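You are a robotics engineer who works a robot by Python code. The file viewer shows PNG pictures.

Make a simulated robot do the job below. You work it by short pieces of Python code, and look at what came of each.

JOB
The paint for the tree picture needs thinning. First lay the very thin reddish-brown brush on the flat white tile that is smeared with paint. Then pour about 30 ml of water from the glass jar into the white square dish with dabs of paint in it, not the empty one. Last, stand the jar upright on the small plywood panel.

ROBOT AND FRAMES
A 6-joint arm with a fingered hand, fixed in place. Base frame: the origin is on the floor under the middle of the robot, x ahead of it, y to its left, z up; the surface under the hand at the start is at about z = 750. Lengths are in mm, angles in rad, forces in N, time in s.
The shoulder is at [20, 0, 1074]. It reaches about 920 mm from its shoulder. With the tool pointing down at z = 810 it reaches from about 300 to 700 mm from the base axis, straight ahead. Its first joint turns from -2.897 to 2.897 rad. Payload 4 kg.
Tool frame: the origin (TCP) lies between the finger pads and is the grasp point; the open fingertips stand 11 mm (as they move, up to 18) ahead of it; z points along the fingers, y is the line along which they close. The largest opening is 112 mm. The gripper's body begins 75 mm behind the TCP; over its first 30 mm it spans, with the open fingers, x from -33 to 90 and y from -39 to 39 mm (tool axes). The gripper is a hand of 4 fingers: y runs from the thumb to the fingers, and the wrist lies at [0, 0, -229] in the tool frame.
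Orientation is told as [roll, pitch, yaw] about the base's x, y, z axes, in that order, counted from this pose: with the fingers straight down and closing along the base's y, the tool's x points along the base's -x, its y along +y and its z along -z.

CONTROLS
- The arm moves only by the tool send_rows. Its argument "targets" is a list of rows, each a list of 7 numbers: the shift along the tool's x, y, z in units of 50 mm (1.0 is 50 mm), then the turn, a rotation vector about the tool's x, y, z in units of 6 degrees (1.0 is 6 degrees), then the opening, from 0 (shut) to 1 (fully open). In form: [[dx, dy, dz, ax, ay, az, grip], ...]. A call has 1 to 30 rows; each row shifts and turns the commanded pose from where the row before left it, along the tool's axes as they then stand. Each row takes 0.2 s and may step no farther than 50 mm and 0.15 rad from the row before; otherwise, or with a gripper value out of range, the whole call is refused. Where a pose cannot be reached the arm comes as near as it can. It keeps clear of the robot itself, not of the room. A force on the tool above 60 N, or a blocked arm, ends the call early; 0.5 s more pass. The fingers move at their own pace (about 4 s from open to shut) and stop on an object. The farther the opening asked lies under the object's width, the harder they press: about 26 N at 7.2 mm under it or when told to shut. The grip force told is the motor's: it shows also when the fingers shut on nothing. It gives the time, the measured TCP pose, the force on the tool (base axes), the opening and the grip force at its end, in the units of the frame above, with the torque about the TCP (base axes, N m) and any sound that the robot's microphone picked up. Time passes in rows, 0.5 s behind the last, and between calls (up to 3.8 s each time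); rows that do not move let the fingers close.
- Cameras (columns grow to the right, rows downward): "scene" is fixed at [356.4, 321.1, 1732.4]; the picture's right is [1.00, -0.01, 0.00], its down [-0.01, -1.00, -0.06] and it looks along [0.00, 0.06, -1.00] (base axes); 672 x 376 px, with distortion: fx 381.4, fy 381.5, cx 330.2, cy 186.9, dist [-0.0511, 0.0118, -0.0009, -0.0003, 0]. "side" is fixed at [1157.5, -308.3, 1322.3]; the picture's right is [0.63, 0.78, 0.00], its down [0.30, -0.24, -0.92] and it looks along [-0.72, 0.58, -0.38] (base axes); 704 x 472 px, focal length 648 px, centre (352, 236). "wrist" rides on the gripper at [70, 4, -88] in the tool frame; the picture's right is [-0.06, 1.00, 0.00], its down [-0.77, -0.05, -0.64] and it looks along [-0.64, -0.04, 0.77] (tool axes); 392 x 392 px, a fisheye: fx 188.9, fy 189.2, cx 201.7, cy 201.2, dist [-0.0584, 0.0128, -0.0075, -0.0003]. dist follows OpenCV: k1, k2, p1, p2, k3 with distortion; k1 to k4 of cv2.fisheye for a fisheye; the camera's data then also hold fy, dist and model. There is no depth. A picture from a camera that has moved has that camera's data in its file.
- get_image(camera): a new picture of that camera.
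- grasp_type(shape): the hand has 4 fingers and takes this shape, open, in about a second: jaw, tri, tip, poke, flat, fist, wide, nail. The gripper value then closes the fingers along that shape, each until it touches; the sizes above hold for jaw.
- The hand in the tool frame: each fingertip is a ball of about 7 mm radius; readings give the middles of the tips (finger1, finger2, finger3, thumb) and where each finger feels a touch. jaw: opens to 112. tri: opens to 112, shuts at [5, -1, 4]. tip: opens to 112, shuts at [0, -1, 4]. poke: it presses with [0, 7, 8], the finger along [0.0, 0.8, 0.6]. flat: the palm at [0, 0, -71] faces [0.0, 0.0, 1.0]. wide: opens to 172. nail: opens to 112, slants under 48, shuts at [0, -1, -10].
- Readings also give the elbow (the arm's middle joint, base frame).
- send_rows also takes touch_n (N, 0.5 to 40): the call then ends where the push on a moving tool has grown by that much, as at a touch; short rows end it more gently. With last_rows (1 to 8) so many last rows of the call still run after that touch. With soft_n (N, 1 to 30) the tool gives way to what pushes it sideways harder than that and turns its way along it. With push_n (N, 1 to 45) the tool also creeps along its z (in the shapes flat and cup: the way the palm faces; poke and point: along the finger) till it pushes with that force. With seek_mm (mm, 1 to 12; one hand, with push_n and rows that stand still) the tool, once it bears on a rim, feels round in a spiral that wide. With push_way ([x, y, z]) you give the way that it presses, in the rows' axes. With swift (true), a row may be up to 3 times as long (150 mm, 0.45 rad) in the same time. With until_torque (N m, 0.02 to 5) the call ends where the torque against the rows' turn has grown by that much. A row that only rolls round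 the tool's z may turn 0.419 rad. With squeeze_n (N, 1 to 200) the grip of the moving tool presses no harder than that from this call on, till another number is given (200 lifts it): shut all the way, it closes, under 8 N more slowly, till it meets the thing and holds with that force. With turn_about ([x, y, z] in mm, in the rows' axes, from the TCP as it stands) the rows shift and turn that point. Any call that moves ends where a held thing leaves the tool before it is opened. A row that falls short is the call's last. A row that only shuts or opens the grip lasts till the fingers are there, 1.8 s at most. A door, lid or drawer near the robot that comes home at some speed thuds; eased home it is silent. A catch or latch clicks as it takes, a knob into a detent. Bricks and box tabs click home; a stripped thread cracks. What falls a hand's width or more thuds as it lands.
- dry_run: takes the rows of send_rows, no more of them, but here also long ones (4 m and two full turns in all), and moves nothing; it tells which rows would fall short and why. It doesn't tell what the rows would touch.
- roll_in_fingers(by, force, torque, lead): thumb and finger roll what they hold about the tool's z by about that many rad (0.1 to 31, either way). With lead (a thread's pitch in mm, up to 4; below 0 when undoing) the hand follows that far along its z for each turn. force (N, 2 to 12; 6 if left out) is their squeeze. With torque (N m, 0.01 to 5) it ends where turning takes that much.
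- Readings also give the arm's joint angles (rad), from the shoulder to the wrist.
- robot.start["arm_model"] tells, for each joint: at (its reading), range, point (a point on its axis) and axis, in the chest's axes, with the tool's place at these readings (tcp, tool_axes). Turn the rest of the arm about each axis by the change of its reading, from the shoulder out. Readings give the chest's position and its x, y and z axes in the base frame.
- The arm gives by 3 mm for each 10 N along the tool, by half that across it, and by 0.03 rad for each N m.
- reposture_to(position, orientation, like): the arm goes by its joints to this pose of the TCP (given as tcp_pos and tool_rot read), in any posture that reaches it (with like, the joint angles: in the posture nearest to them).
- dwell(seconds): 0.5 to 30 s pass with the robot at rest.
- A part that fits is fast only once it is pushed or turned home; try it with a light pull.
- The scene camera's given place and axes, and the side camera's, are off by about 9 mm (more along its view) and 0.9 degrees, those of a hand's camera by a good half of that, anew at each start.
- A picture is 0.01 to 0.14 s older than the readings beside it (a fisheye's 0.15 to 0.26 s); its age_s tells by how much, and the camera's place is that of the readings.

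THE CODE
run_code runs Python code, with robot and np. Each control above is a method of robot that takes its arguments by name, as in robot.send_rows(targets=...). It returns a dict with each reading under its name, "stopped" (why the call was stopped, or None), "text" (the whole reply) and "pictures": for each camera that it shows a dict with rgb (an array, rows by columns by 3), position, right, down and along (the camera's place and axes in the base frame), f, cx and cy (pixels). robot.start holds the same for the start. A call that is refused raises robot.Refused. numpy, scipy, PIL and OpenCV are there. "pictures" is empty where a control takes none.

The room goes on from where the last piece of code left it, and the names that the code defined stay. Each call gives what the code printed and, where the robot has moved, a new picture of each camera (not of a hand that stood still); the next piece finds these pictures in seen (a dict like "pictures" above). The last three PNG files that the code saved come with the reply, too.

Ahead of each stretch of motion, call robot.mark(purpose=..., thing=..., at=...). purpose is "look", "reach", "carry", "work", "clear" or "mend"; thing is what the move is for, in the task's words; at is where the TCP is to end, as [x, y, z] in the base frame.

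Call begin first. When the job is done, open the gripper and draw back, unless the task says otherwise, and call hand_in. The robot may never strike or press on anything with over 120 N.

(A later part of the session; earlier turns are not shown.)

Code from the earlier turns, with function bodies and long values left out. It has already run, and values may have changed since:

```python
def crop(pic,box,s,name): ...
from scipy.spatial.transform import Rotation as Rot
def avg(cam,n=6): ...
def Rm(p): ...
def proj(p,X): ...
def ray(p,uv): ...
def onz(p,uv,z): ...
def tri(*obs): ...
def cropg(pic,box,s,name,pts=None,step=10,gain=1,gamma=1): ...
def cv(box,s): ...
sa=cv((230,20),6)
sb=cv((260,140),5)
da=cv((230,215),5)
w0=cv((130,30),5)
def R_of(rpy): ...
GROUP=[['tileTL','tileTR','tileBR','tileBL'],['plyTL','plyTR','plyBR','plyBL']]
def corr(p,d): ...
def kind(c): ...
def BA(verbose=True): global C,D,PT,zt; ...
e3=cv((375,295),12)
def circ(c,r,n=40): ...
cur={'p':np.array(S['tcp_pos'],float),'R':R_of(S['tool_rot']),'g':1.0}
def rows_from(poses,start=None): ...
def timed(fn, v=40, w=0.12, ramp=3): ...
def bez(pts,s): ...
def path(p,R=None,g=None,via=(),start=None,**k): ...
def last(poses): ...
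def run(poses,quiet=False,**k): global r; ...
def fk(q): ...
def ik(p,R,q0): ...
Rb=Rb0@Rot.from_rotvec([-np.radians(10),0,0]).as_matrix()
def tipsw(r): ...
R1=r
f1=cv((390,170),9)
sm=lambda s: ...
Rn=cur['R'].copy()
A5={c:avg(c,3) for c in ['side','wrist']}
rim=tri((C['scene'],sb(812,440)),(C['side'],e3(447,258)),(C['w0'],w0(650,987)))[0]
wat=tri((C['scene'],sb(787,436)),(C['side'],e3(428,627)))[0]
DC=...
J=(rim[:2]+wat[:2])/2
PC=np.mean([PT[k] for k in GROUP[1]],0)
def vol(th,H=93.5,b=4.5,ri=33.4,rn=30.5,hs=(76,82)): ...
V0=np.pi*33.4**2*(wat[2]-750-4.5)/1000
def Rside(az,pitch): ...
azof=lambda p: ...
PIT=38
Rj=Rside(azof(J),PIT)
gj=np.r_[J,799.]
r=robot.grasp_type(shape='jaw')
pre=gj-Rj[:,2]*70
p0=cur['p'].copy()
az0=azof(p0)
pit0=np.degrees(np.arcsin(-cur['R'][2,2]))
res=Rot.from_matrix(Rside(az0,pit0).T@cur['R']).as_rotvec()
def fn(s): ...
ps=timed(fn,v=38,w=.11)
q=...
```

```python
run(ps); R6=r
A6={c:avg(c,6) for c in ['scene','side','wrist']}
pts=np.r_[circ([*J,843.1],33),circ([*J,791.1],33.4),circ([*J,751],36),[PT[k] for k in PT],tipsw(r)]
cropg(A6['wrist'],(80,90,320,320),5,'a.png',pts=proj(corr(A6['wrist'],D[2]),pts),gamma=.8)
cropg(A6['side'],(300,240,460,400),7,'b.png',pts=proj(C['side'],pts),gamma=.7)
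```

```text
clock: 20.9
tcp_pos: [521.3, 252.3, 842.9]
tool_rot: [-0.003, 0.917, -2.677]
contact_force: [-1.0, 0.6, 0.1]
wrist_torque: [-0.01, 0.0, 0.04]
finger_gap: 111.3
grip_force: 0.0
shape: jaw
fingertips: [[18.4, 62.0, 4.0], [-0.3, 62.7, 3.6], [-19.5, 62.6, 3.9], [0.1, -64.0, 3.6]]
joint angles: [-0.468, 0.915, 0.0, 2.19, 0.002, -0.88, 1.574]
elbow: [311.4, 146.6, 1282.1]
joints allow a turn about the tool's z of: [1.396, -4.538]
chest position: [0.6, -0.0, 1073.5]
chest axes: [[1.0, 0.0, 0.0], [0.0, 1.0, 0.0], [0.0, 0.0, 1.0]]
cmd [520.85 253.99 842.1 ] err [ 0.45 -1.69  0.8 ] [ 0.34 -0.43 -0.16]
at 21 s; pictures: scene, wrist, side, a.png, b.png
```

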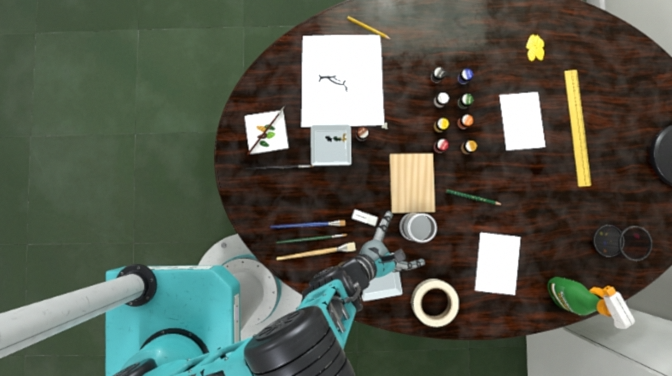

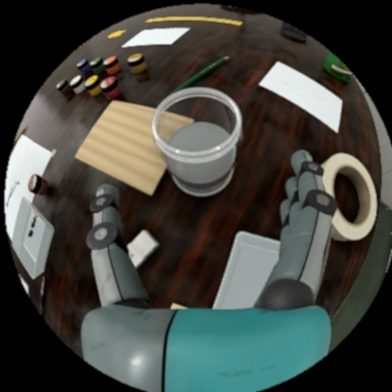

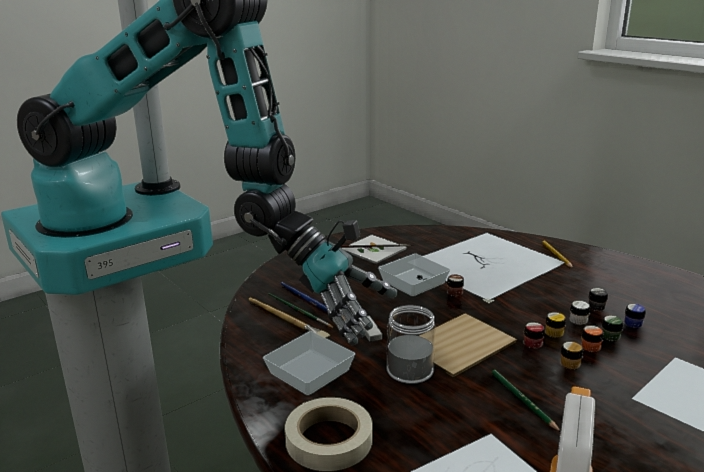

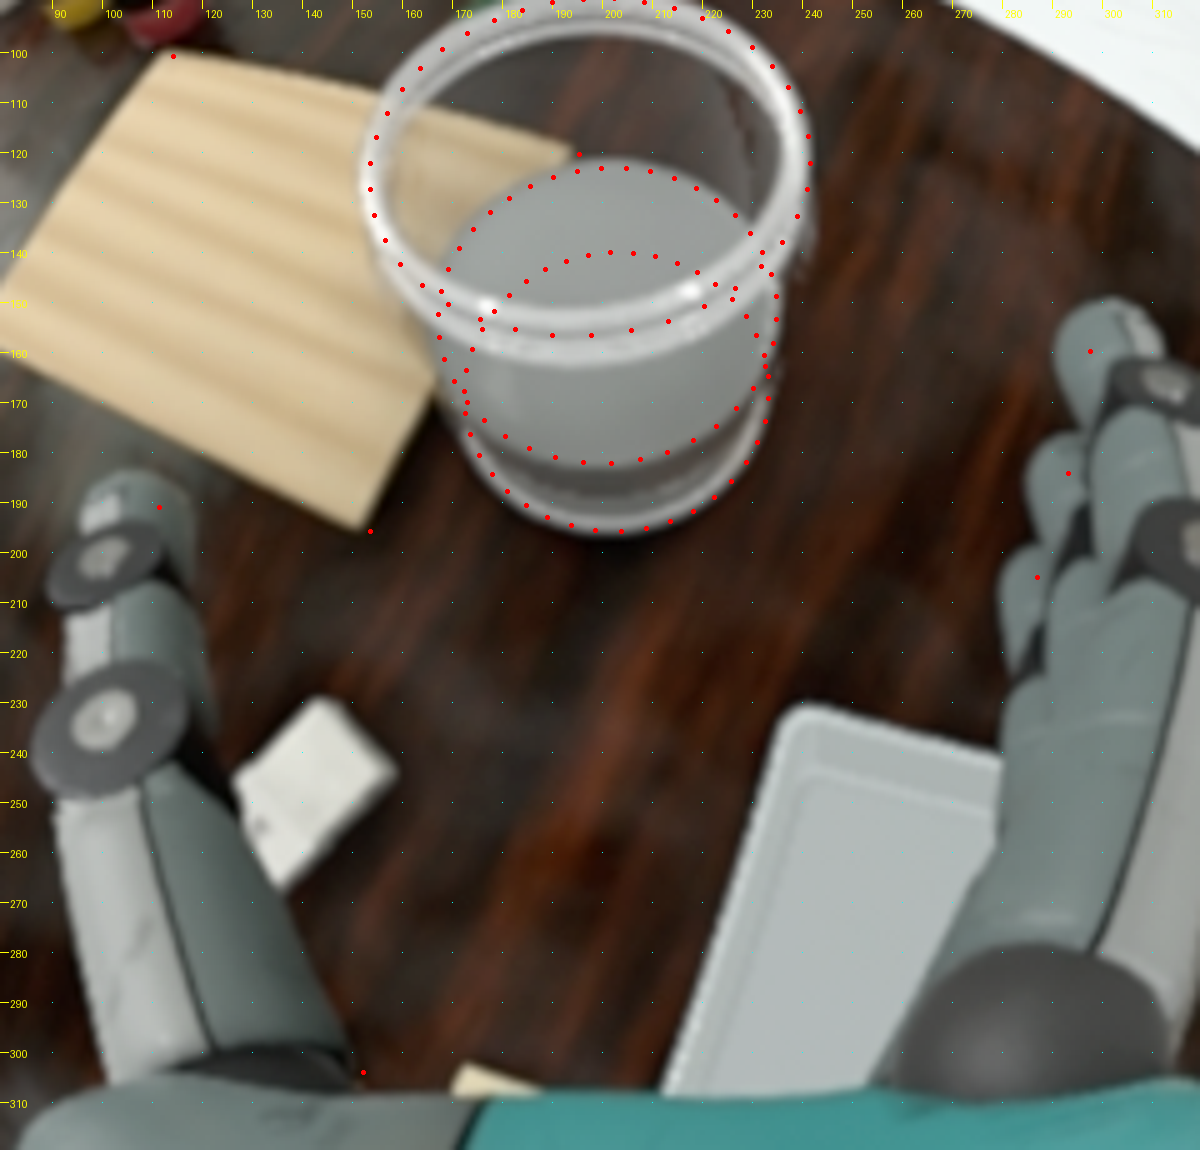

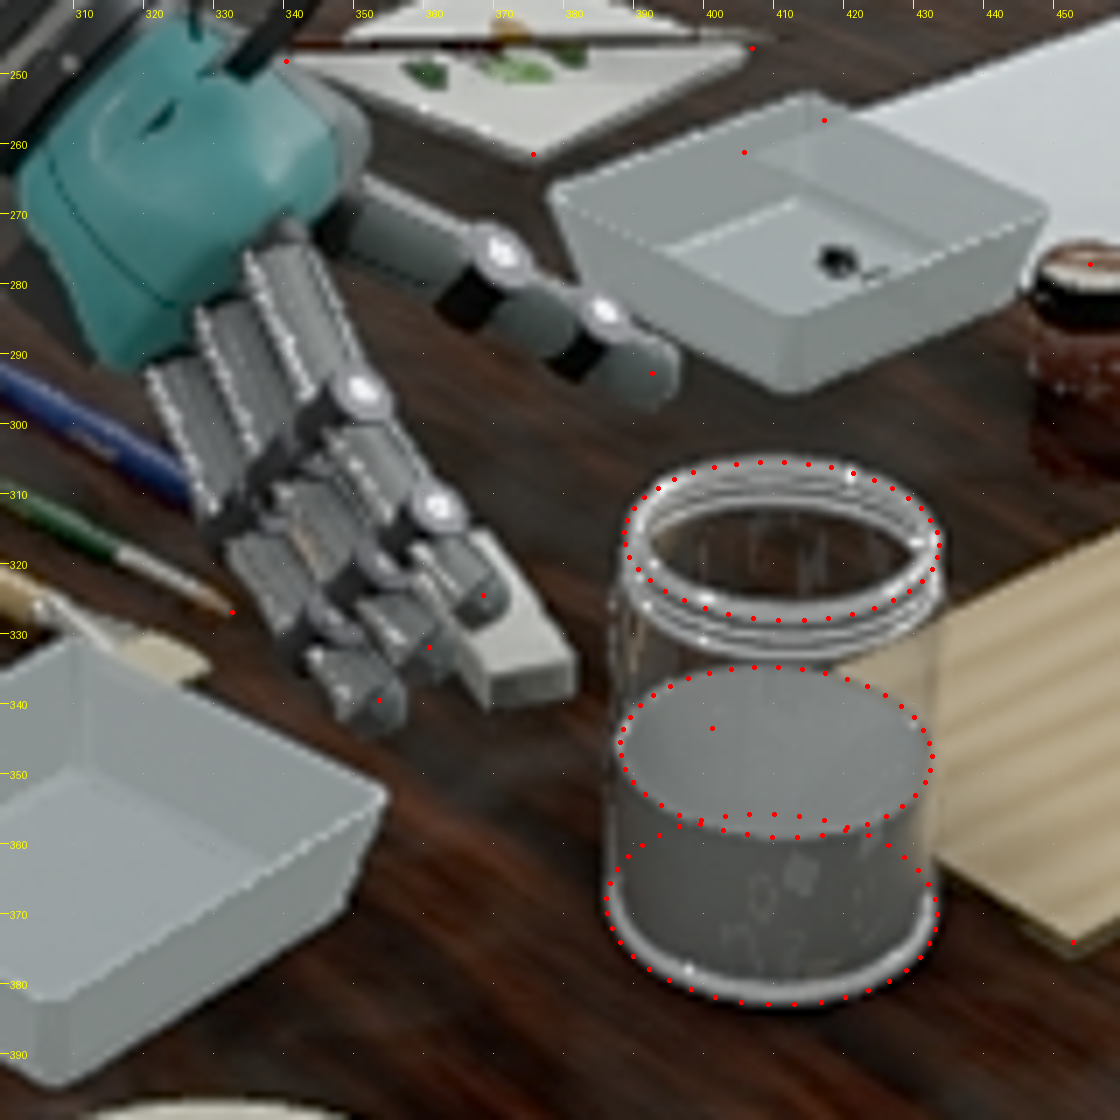

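```python
gj=np.r_[J+[0,.7],799.5]
ps=path(gj,Rj,.85,v=18,ramp=2)
run(ps,quiet=True); print(r['tcp_pos'],r['contact_force'],r['finger_gap'],r.get('touch'))
if not r['stopped']:
    run([(gj,Rj,0.)]*2,squeeze_n=26)
R7=r
A7={c:avg(c,6) for c in ['scene','side','wrist']}
pts=np.r_[circ([*J,843.1],33),circ([*J,791.1],33.4),circ([*J,751],36),tipsw(r)]
cropg(A7['wrist'],(80,70,320,310),5,'a.png',pts=proj(corr(A7['wrist'],D[2]),pts),gamma=.8)
cropg(A7['side'],(320,260,460,400),7,'b.png',pts=proj(C['side'],pts),gamma=.7)
```

```text
[569.6, 277.4, 799.6] [-1.2, -0.7, 0.5] 98.1 None
clock: 24.9
tcp_pos: [569.6, 277.3, 799.9]
tool_rot: [0.001, 0.914, -2.675]
contact_force: [-0.6, 1.3, 0.1]
mean force: [0.05, 0.0, -0.16]
wrist_torque: [0.03, 0.05, -0.04]
finger_gap: 62.1
grip_force: 25.8
shape: jaw
fingertips: [[18.6, 34.6, 4.4], [0.0, 37.9, 4.9], [-18.7, 37.7, 4.5], [0.2, -42.3, 3.3]]
touch: [[19.3, 30.6, 3.9], [-1.2, 34.0, 4.1], [-18.6, 33.1, 5.7], [-0.1, -36.9, 0.8]]
joint angles: [-0.469, 1.056, 0.0, 1.948, 0.002, -0.777, 1.574]
elbow: [339.4, 159.8, 1232.2]
joints allow a turn about the tool's z of: [1.396, -4.538]
chest position: [0.6, -0.0, 1073.5]
chest axes: [[1.0, 0.0, 0.0], [0.0, 1.0, 0.0], [0.0, 0.0, 1.0]]
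cmd [570.03 279.66 799.5 ] err [-0.43 -2.36  0.4 ] [ 0.13 -0.34 -0.23]
at 25 s; pictures: scene, wrist, side, a.png, b.png
```

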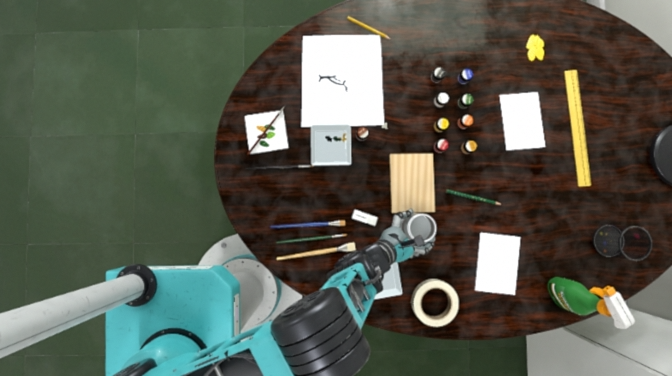

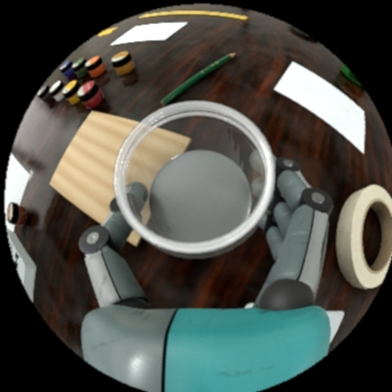

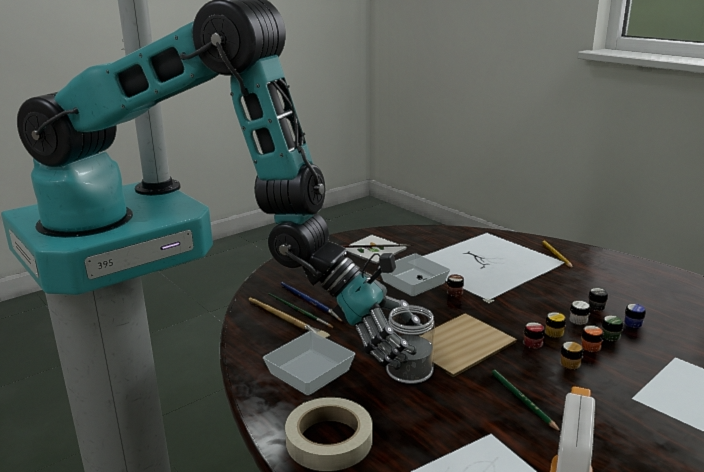

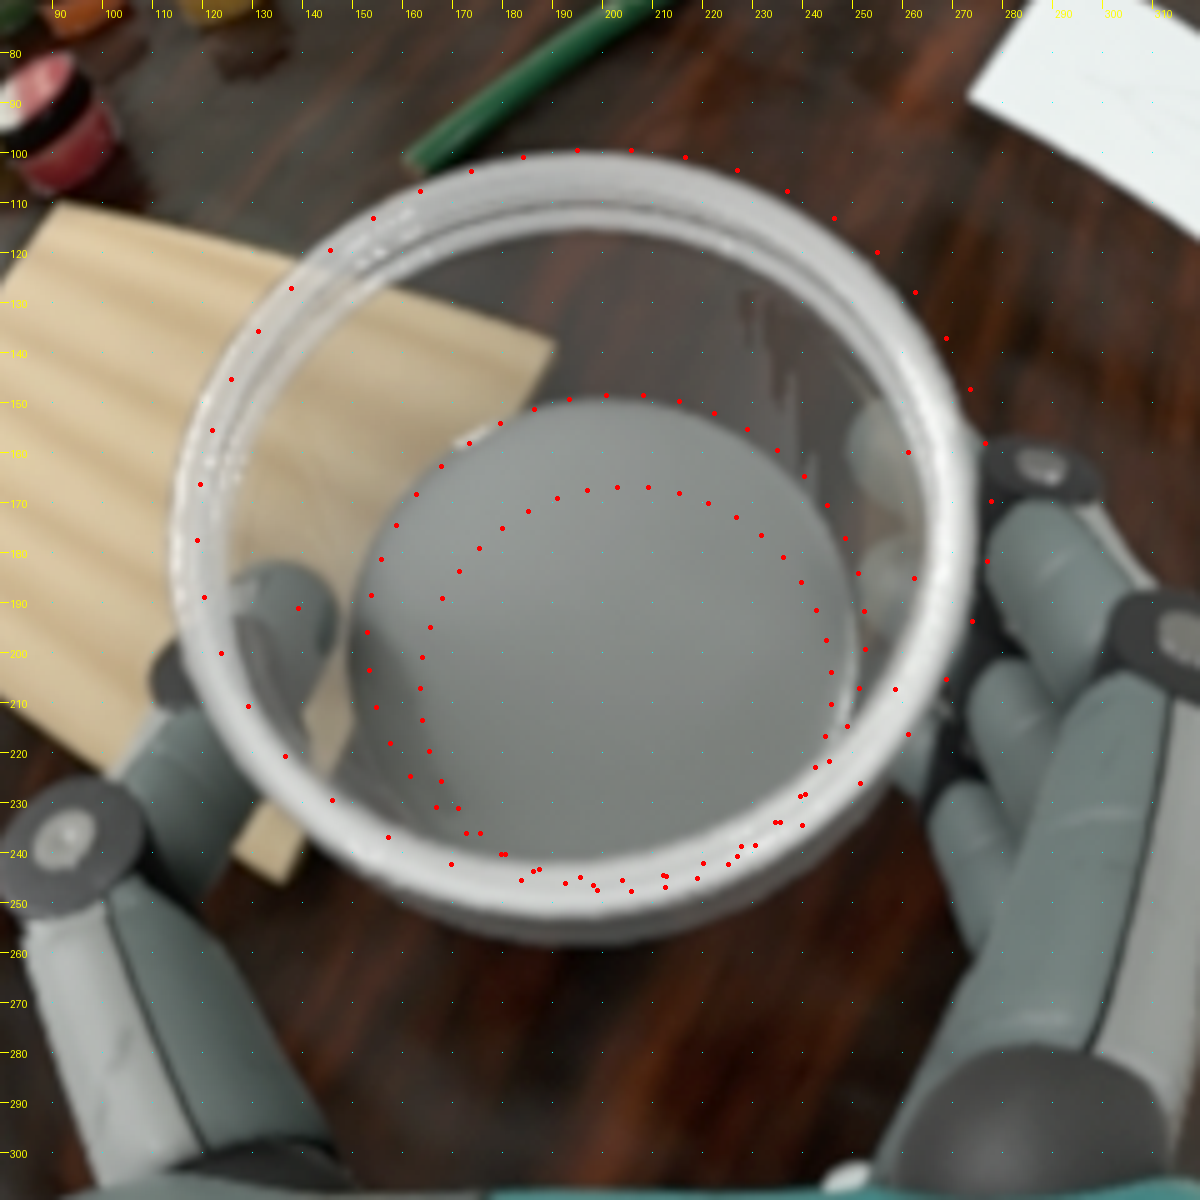

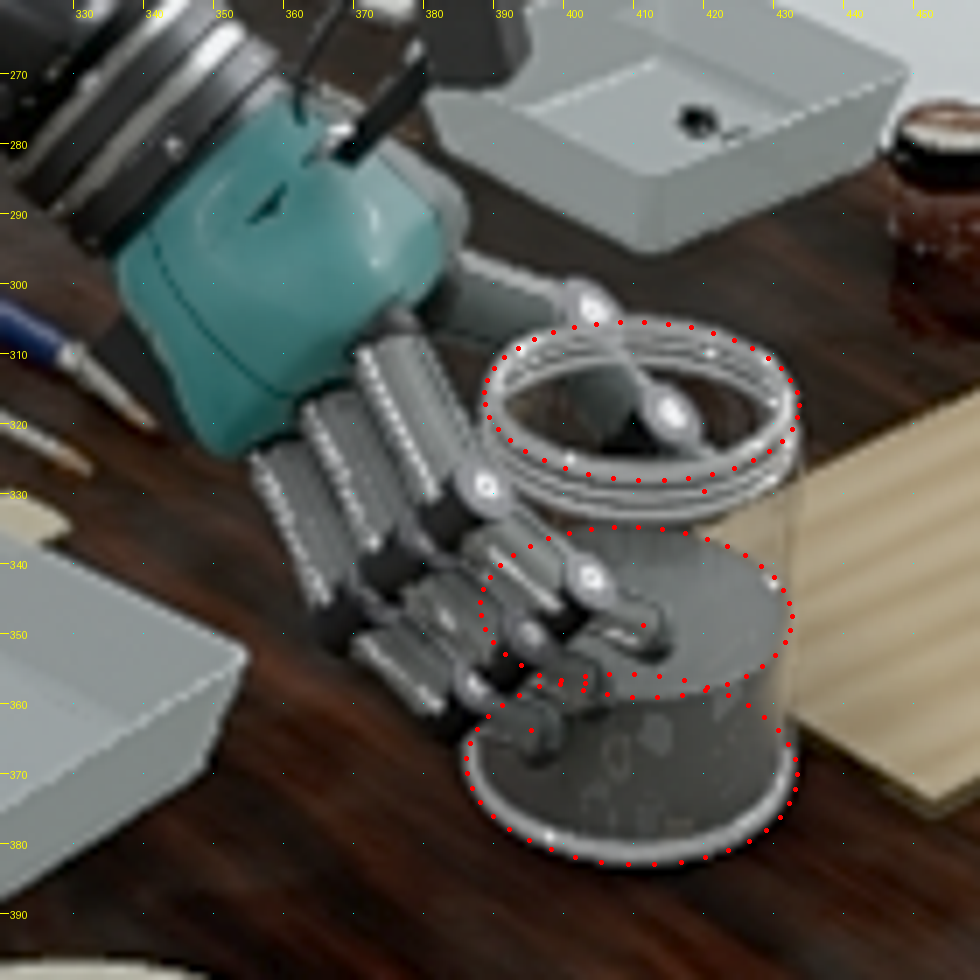

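```python
def frame(az,th):
    h=np.array([np.cos(az),np.sin(az),0]);l=np.array([-h[1],h[0],0]);return Rot.from_rotvec(l*np.radians(th)).as_matrix()@np.c_[h,l,[0,0,1]]
Rm7=R_of(R7['tool_rot']); p7=np.array(R7['tcp_pos'])
JR=Rm7.T@frame(azof(J),0); Jp=Rm7.T@(np.r_[J,750]-p7)   # jar in the (measured) tool frame
def jarpose(r): 
    R=R_of(r['tool_rot']); return np.array(r['tcp_pos'])+R@Jp,R@JR
def tilt(r): return np.degrees(np.arccos(jarpose(r)[1][2,2]))
DM=DC.mean(0); azd=azof(DM); hd=np.array([np.cos(azd),np.sin(azd),0])
RIM=np.concatenate([np.linspace(DC[i],DC[(i+1)%4],50) for i in range(4)])
def clear(b,F):
    L=(RIM-b)@F; dr=np.hypot(L[:,0],L[:,1])-36; dz=np.maximum(-L[:,2],L[:,2]-93.5)
    return np.min(np.where((dr<0)&(dz<0),np.maximum(dr,dz),np.hypot(np.maximum(dr,0),np.maximum(dz,0))))
LIP=np.array([32,0,93.5]); GJ=np.array([0,0,49.5])
from scipy.optimize import brentq
def pour(th):
    F=frame(azd,th); l=DM-17*hd
    dz=brentq(lambda dz:clear(l+[0,0,dz]-F@LIP,F)-7,12,200)
    b=l+[0,0,dz]-F@LIP; return b+F@GJ,Rside(azd,PIT+th),0.
for th in [50,55,60,65,68]:
    p=pour(th)[0];F=frame(azd,th);print(th,p,'lip',p+F@(LIP-GJ),'heel',p+F@(np.array([36,0,0])-GJ))
p0=cur['p'].copy(); pe=pour(50)[0]
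def fn(s):
    p=bez([p0,p0+[0,0,90],pe+[25,-30,45],pe],s); return p,Rside(azof(p)+(azof(J)-azof(p0))*(1-sm(s*3)),PIT+50*sm((s-.55)/.45)),0.
ps=timed(fn,v=20,w=.075,ramp=4)
q=R7['joint angles']
for a,B,g in ps:
    q,e=ik(a,B,q);print(a,q,round(e,2),round(clear(a+B@Jp,B@JR),1))
print(len(ps),robot.dry_run(targets=rows_from(ps[:30]))['text'])
```

```text
50 [321.3  429.61 831.91] lip [352.43 474.08 835.68] heel [312.83 417.51 772.52]
55 [321.23 429.51 828.61] lip [352.43 474.08 827.64] heel [309.82 413.21 770.73]
60 [321.4  429.75 826.32] lip [352.43 474.08 820.6 ] heel [307.14 409.38 770.39]
65 [321.8  430.33 824.74] lip [352.43 474.08 814.33] heel [304.8  406.04 771.19]
68 [322.16 430.84 824.09] lip [352.43 474.08 810.9 ] heel [303.57 404.28 772.17]
[569.88 279.74 803.47] [-0.47  1.04  0.    1.95  0.   -0.76  1.57] 0.0 185.8
[568.65 280.41 811.29] [-0.47  1.02  0.    1.96  0.   -0.75  1.57] 0.0 184.4
[564.47 282.66 822.19] [-0.48  0.99  0.    1.98  0.   -0.74  1.57] 0.0 179.8
[555.44 287.55 834.26] [-0.49  0.96  0.    2.01  0.   -0.74  1.57] 0.0 170.0
[541.02 295.41 845.38] [-0.52  0.92  0.    2.05  0.   -0.75  1.57] 0.0 155.0
[525.01 304.19 853.19] [-0.54  0.9   0.    2.09  0.   -0.76  1.57] 0.0 138.8
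[508.3  313.43 858.68] [-0.57  0.88  0.    2.13  0.   -0.77  1.57] 0.0 122.3
[491.26 322.92 862.47] [-0.6   0.86  0.    2.17  0.   -0.79  1.57] 0.0 106.1
[474.06 332.59 864.92] [-0.63  0.85  0.    2.2   0.   -0.81  1.57] 0.0 90.3
[456.81 342.38 866.25] [-0.67  0.84  0.    2.23  0.   -0.83  1.57] 0.0 75.5
[439.58 352.27 866.6 ] [-0.7   0.84  0.    2.25  0.   -0.85  1.57] 0.0 62.1
[422.4  362.26 866.04] [-0.73  0.82  0.    2.26  0.   -0.83  1.57] 0.0 51.1
[406.81 371.47 864.74] [-0.77  0.8   0.    2.25  0.   -0.73  1.57] 0.0 43.8
[395.36 378.33 863.29] [-0.79  0.78  0.    2.23  0.   -0.62  1.57] 0.01 39.0
[385.86 384.11 861.73] [-0.81  0.76  0.    2.2   0.   -0.5   1.57] 0.01 35.1
[377.48 389.29 860.06] [-0.83  0.75  0.    2.16  0.   -0.38  1.57] 0.01 31.9
[369.82 394.09 858.26] [-0.85  0.74  0.    2.12  0.   -0.25  1.57] 0.01 29.1
[362.67 398.66 856.31] [-0.86  0.74  0.    2.07  0.   -0.13  1.57] 0.01 26.7
[355.89 403.08 854.16] [-0.88  0.75  0.    2.02  0.   -0.01  1.57] 0.01 24.7
[349.35 407.45 851.76] [-0.89  0.76  0.    1.96  0.    0.11  1.57] 0.01 22.9
[342.96 411.86 849.01] [-0.91  0.78  0.    1.9   0.    0.22  1.57] 0.01 21.1
[336.57 416.46 845.7 ] [-0.92  0.8   0.    1.83  0.    0.34  1.57] 0.01 18.8
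[331.27 420.5  842.32] [-0.93  0.83  0.    1.78  0.    0.43  1.57] 0.0 16.0
[326.89 424.12 838.78] [-0.95  0.85  0.    1.73 -0.    0.49  1.57] 0.0 12.7
[323.18 427.57 834.76] [-0.96  0.87  0.    1.7  -0.    0.53  1.57] 0.0 8.8
[321.3  429.61 831.91] [-0.96  0.87  0.    1.7  -0.    0.54  1.57] 0.0 5.8
26 every row is in reach
fingertips at the last pose, as now bent (base frame): [[361.0, 424.0, 829.0], [353.0, 407.0, 828.0], [341.0, 392.0, 827.0], [288.0, 453.0, 828.0]]
at 25 s; pictures: scene, wrist, side
```

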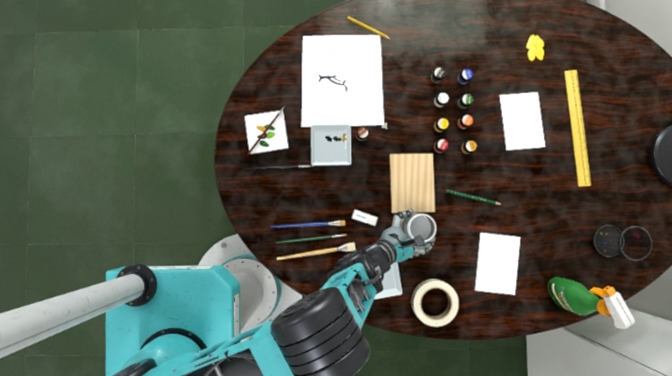

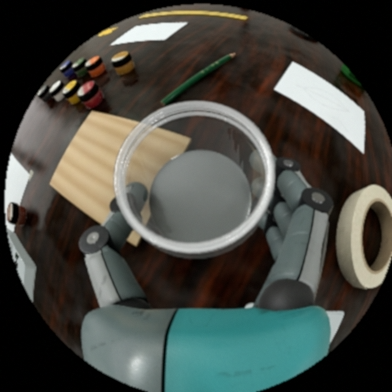

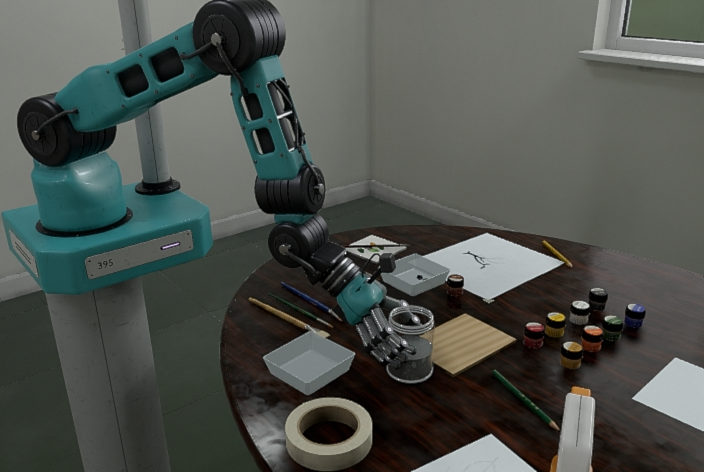

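```python
pe=pour(50)[0]+[0,0,5]
ps=timed(fn,v=20,w=.075,ramp=4)
robot.mark(purpose='carry',thing='glass jar',at=[float(x) for x in pe])
run(ps); R8=r; print('tilt',tilt(r))
W0=robot.dwell(seconds=6); print(W0['text'])
A8={c:avg(c,8) for c in ['scene','side','wrist']}
def jarpts(r):
    b,F=jarpose(r); return b+np.r_[circ([0,0,93.1],33),circ([0,0,1],36)]@F.T
pts=np.r_[jarpts(R8),DC]
cropg(A8['wrist'],(80,30,320,290),4,'a.png',pts=proj(corr(A8['wrist'],D[2]),pts),gamma=.8)
cropg(A8['side'],(320,195,470,310),8,'b.png',pts=proj(C['side'],pts),gamma=.7)
```

```text
clock: 30.6
tcp_pos: [321.9, 430.2, 836.3]
tool_rot: [0.0, 0.042, -2.183]
contact_force: [0.8, -0.9, -3.1]
wrist_torque: [0.02, -0.04, -0.01]
finger_gap: 62.5
grip_force: 26.4
shape: jaw
fingertips: [[18.7, 35.9, 4.4], [0.0, 37.9, 4.9], [-18.7, 37.7, 4.5], [0.2, -42.3, 3.3]]
touch: [[19.2, 32.4, 3.7], [-0.6, 34.6, 4.7], [-18.7, 32.8, 5.9], [0.1, -38.0, 0.7]]
joint angles: [-0.96, 0.864, 0.0, 1.705, 0.003, 0.531, 1.571]
elbow: [202.5, 262.9, 1296.4]
joints allow a turn about the tool's z of: [1.396, -4.538]
chest position: [0.7, -0.0, 1073.5]
chest axes: [[1.0, 0.0, -0.0001], [0.0, 1.0, 0.0], [0.0001, 0.0, 1.0]]
cmd [321.3  429.61 836.91] err [ 0.6   0.59 -0.61] [ 0.33 -0.23 -0.09]
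tilt 49.96194256206696
clock: 36.9
tcp_pos: [322.0, 430.0, 836.4]
tool_rot: [0.0, 0.042, -2.183]
contact_force: [0.4, -0.4, -3.8]
mean force: [-0.02, -0.01, -2.83]
wrist_torque: [0.02, -0.02, -0.03]
finger_gap: 62.5
grip_force: 26.3
shape: jaw
fingertips: [[18.7, 35.9, 4.4], [0.0, 37.9, 4.9], [-18.7, 37.7, 4.5], [0.2, -42.3, 3.3]]
touch: [[19.1, 31.6, 3.4], [-1.0, 34.4, 4.4], [-19.3, 32.9, 5.2], [0.6, -36.6, 1.2]]
joint angles: [-0.96, 0.864, 0.0, 1.705, 0.003, 0.531, 1.571]
elbow: [202.5, 262.9, 1296.4]
chest position: [0.6, -0.0, 1073.5]
chest axes: [[1.0, 0.0, 0.0], [0.0, 1.0, 0.0], [0.0, 0.0, 1.0]]
at 37 s; pictures: scene, wrist, side, a.png, b.png
```

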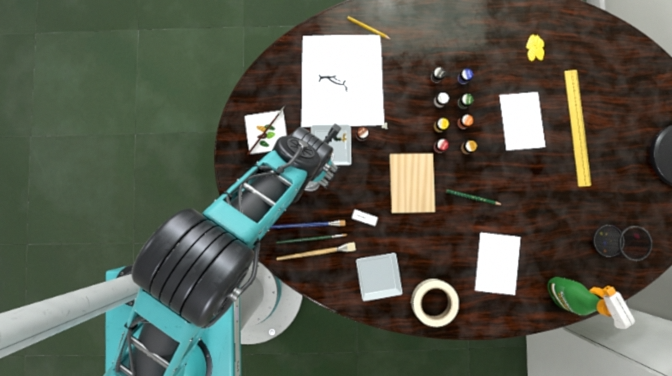

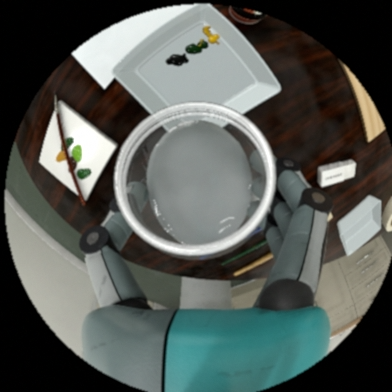

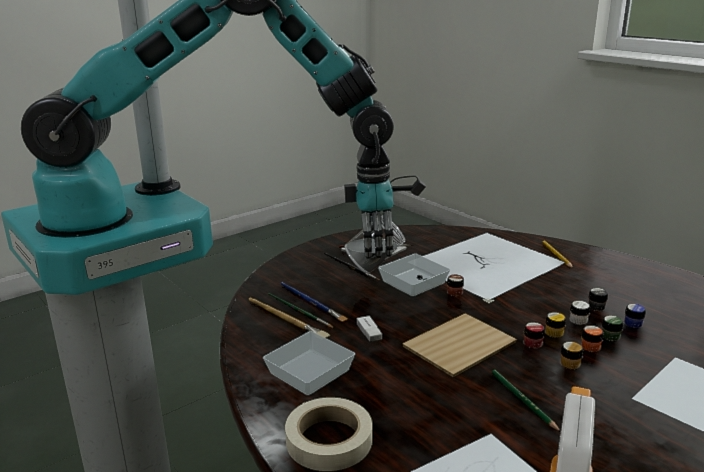

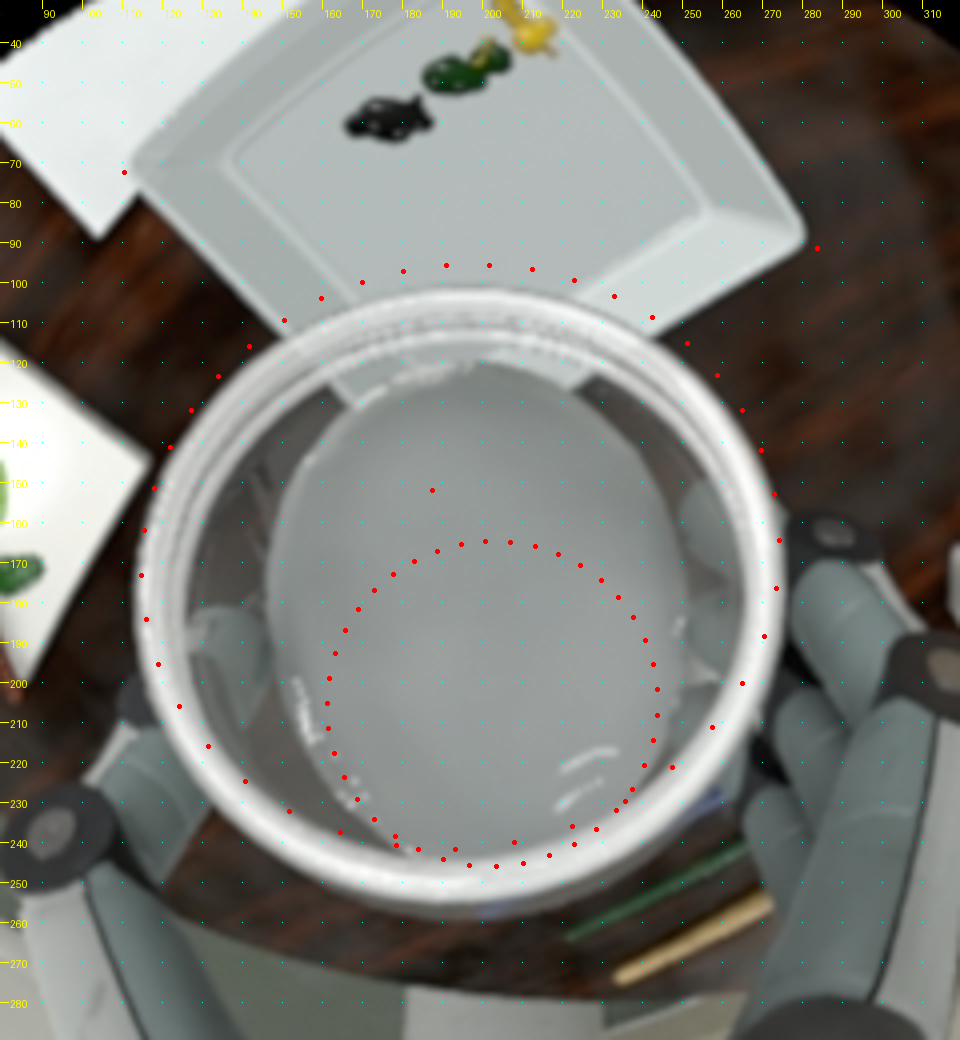

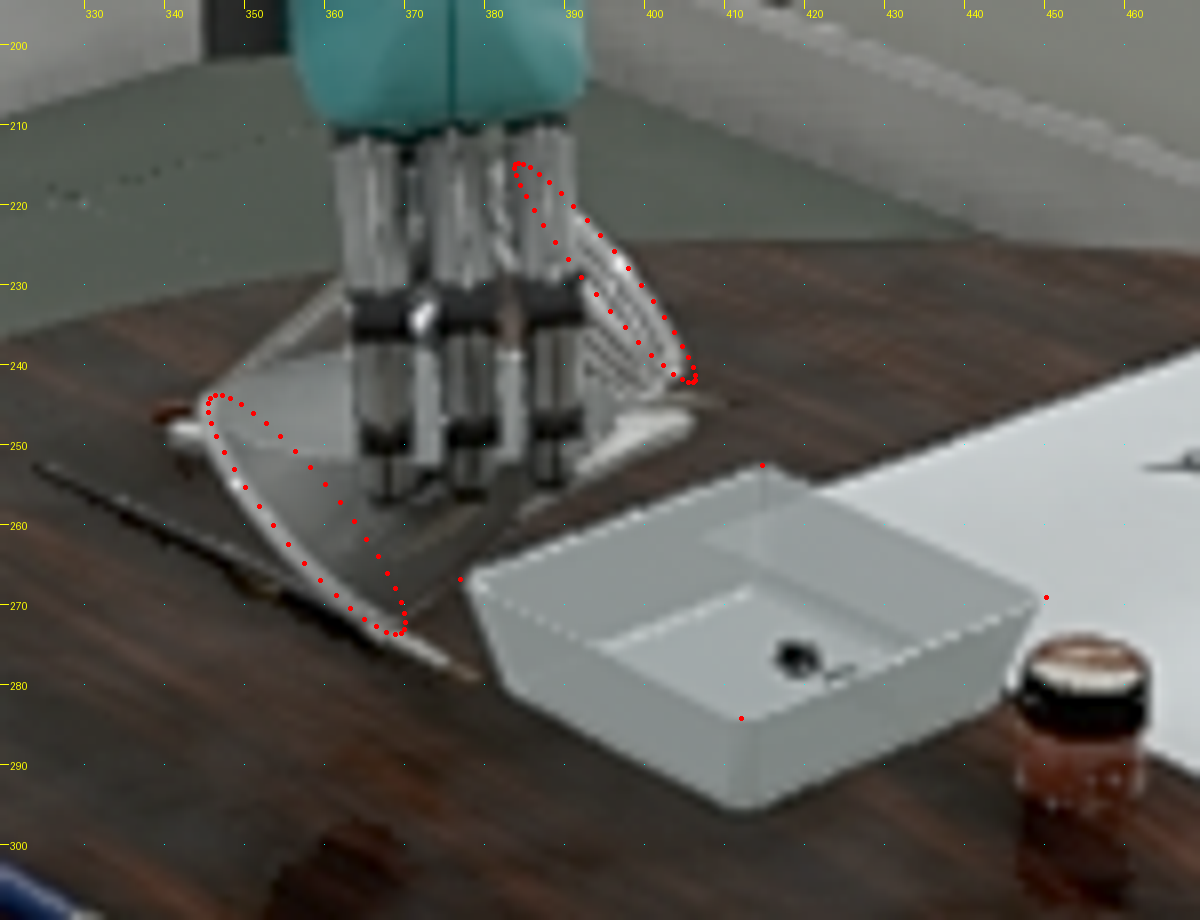

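```python
W0b=robot.dwell(seconds=8); print(W0b['mean force'])
def pr(th):
    p,R,g=pour(th); k=np.clip((th-50)/8,0,1); return p+[0,0,5-3*k]+hd*2*k,R,g
robot.mark(purpose='work',thing='pour water from the glass jar into the white square dish with dabs of paint',at=[float(x) for x in pr(65)[0]])
run([pr(t) for t in [51,53,55,57,58.5,59.7,60.5,61]]); R9=r; print('tilt',tilt(r))
I9={c:robot.get_image(camera=c)['pictures'][c] for c in ['side','wrist']}
cropg(I9['wrist'],(80,0,320,270),4,'a.png',gamma=1)
cropg(I9['side'],(320,195,470,310),8,'b.png',gamma=.8)
```

```text
[0.03, 0.15, -2.84]
clock: 47.0
tcp_pos: [322.7, 430.2, 827.5]
tool_rot: [-0.001, -0.148, -2.186]
contact_force: [-0.1, 0.2, -1.6]
wrist_torque: [0.0, -0.02, -0.01]
finger_gap: 62.5
grip_force: 26.2
shape: jaw
fingertips: [[18.7, 35.9, 4.4], [0.0, 37.9, 4.9], [-18.7, 37.7, 4.5], [0.2, -42.3, 3.3]]
touch: [[17.9, 31.1, 4.2], [-0.8, 34.8, 3.6], [-19.1, 33.1, 4.8], [-0.1, -36.7, 0.9]]
joint angles: [-0.958, 0.969, 0.0, 1.491, 0.002, 0.831, 1.569]
elbow: [213.5, 280.8, 1265.4]
joints allow a turn about the tool's z of: [1.396, -4.538]
chest position: [0.6, 0.1, 1073.5]
chest axes: [[1.0, 0.0, 0.0], [0.0, 1.0, -0.0001], [0.0, 0.0001, 1.0]]
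cmd [322.61 431.48 827.95] err [ 0.09 -1.28 -0.45] [ 0.46 -0.25 -0.27]
tilt 60.848197082795565
at 48 s; pictures: scene, wrist, side, a.png, b.png
```

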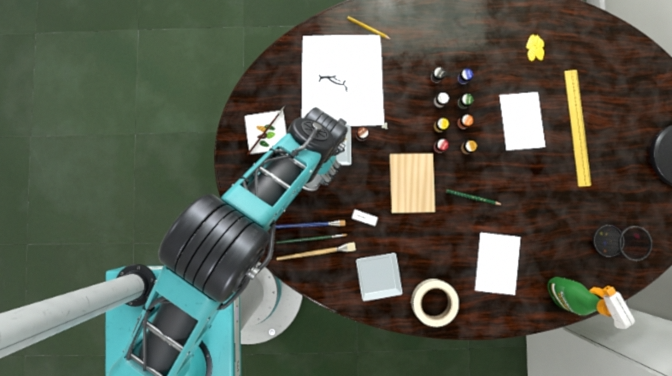

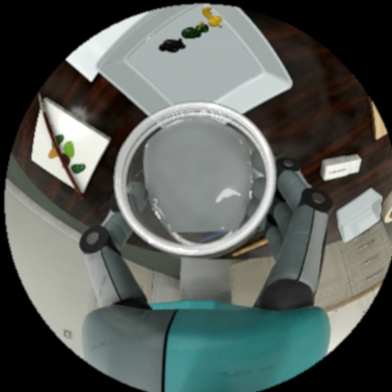

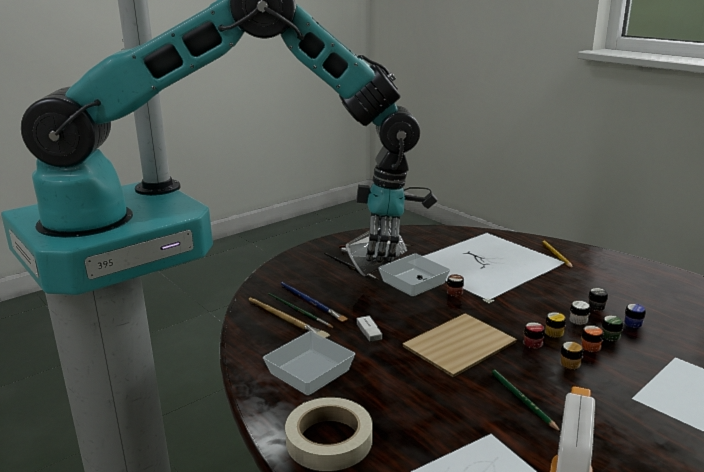

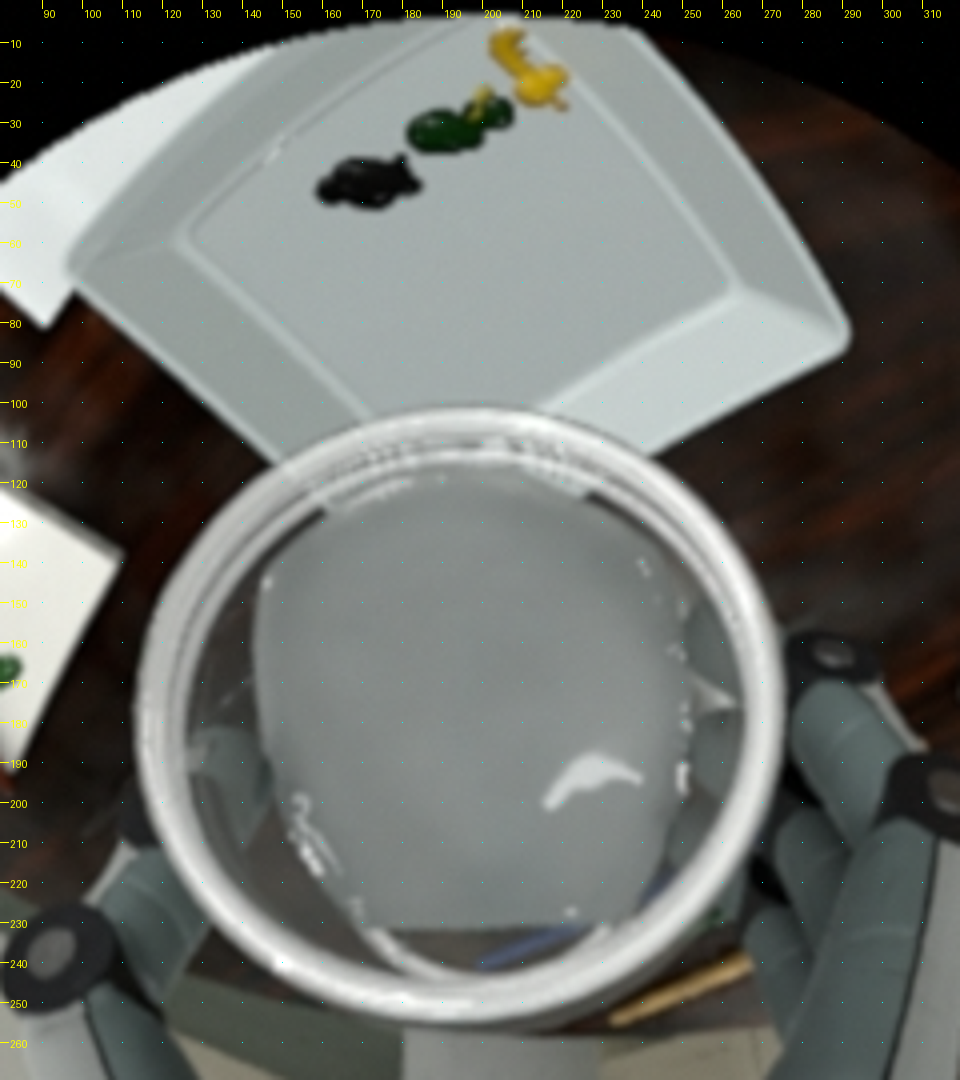

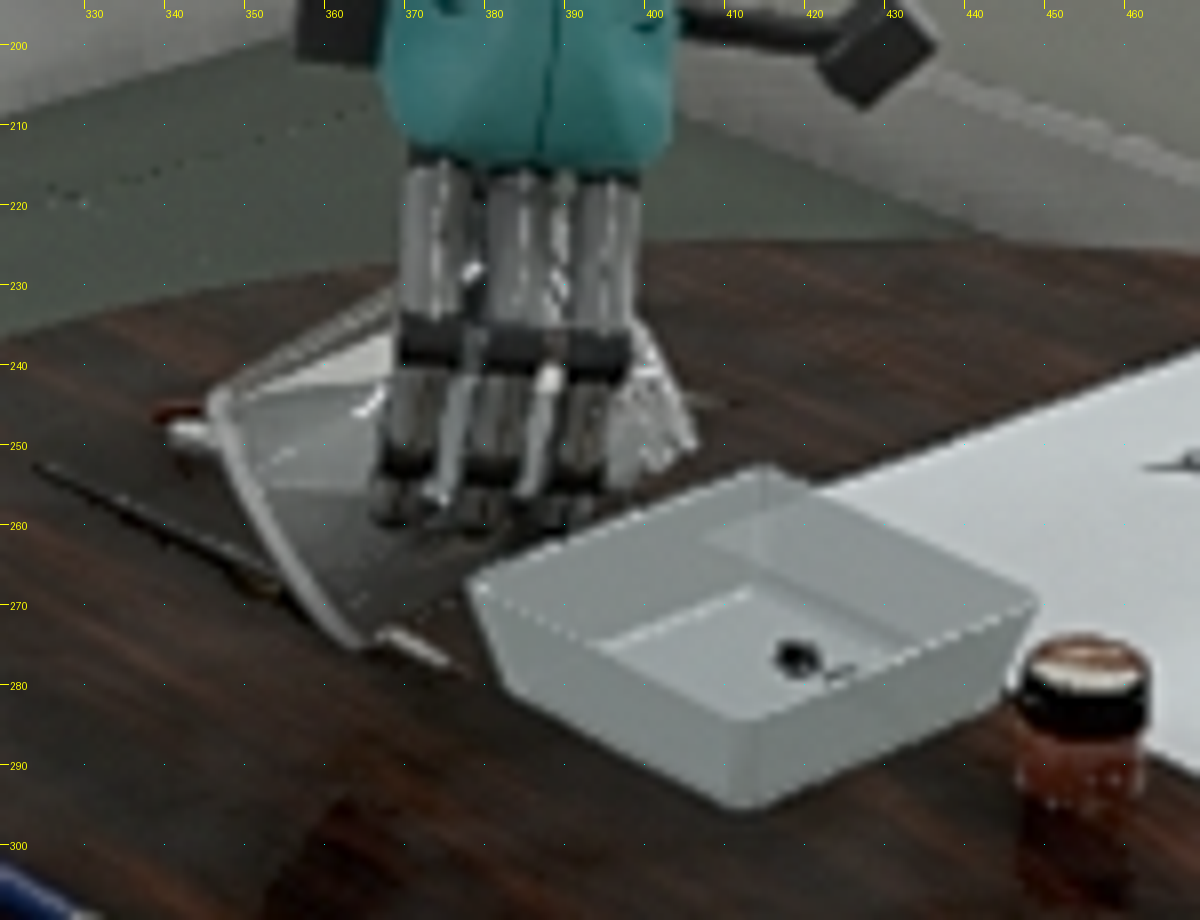

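```python
A9={c:avg(c,8) for c in ['side','wrist']}
cropg(A9['wrist'],(80,0,320,270),4,'c.png',gamma=1)
run([pr(t) for t in [61.7,62.7,63.7,64.5]]); R10=r; print('tilt',tilt(r))
I10={c:robot.get_image(camera=c)['pictures'][c] for c in ['side','wrist']}
cropg(I10['wrist'],(80,0,320,270),4,'a.png',gamma=1)
cropg(I10['side'],(320,195,470,310),8,'b.png',gamma=.8)
```

```text
clock: 49.1
tcp_pos: [323.8, 431.4, 826.7]
tool_rot: [0.007, -0.213, -2.184]
contact_force: [-0.3, 0.7, -3.2]
wrist_torque: [0.0, -0.04, -0.02]
finger_gap: 62.5
grip_force: 25.9
shape: jaw
fingertips: [[18.7, 35.9, 4.4], [0.0, 37.9, 4.9], [-18.7, 37.7, 4.5], [0.2, -42.3, 3.3]]
touch: [[18.9, 32.6, 3.7], [-0.7, 34.0, 3.5], [-18.5, 33.3, 5.4], [0.0, -36.3, 0.7]]
joint angles: [-0.962, 1.004, 0.0, 1.415, 0.01, 0.935, 1.567]
elbow: [220.5, 286.3, 1251.4]
joints allow a turn about the tool's z of: [1.396, -4.538]
chest position: [0.6, -0.0, 1073.5]
chest axes: [[1.0, 0.0, 0.0], [0.0, 1.0, 0.0], [0.0, 0.0, 1.0]]
cmd [322.9  431.9  826.86] err [ 0.9  -0.5  -0.16] [ 0.02 -0.49 -0.06]
tilt 64.57302500308346
at 50 s; pictures: scene, wrist, side, c.png, a.png, b.png
```

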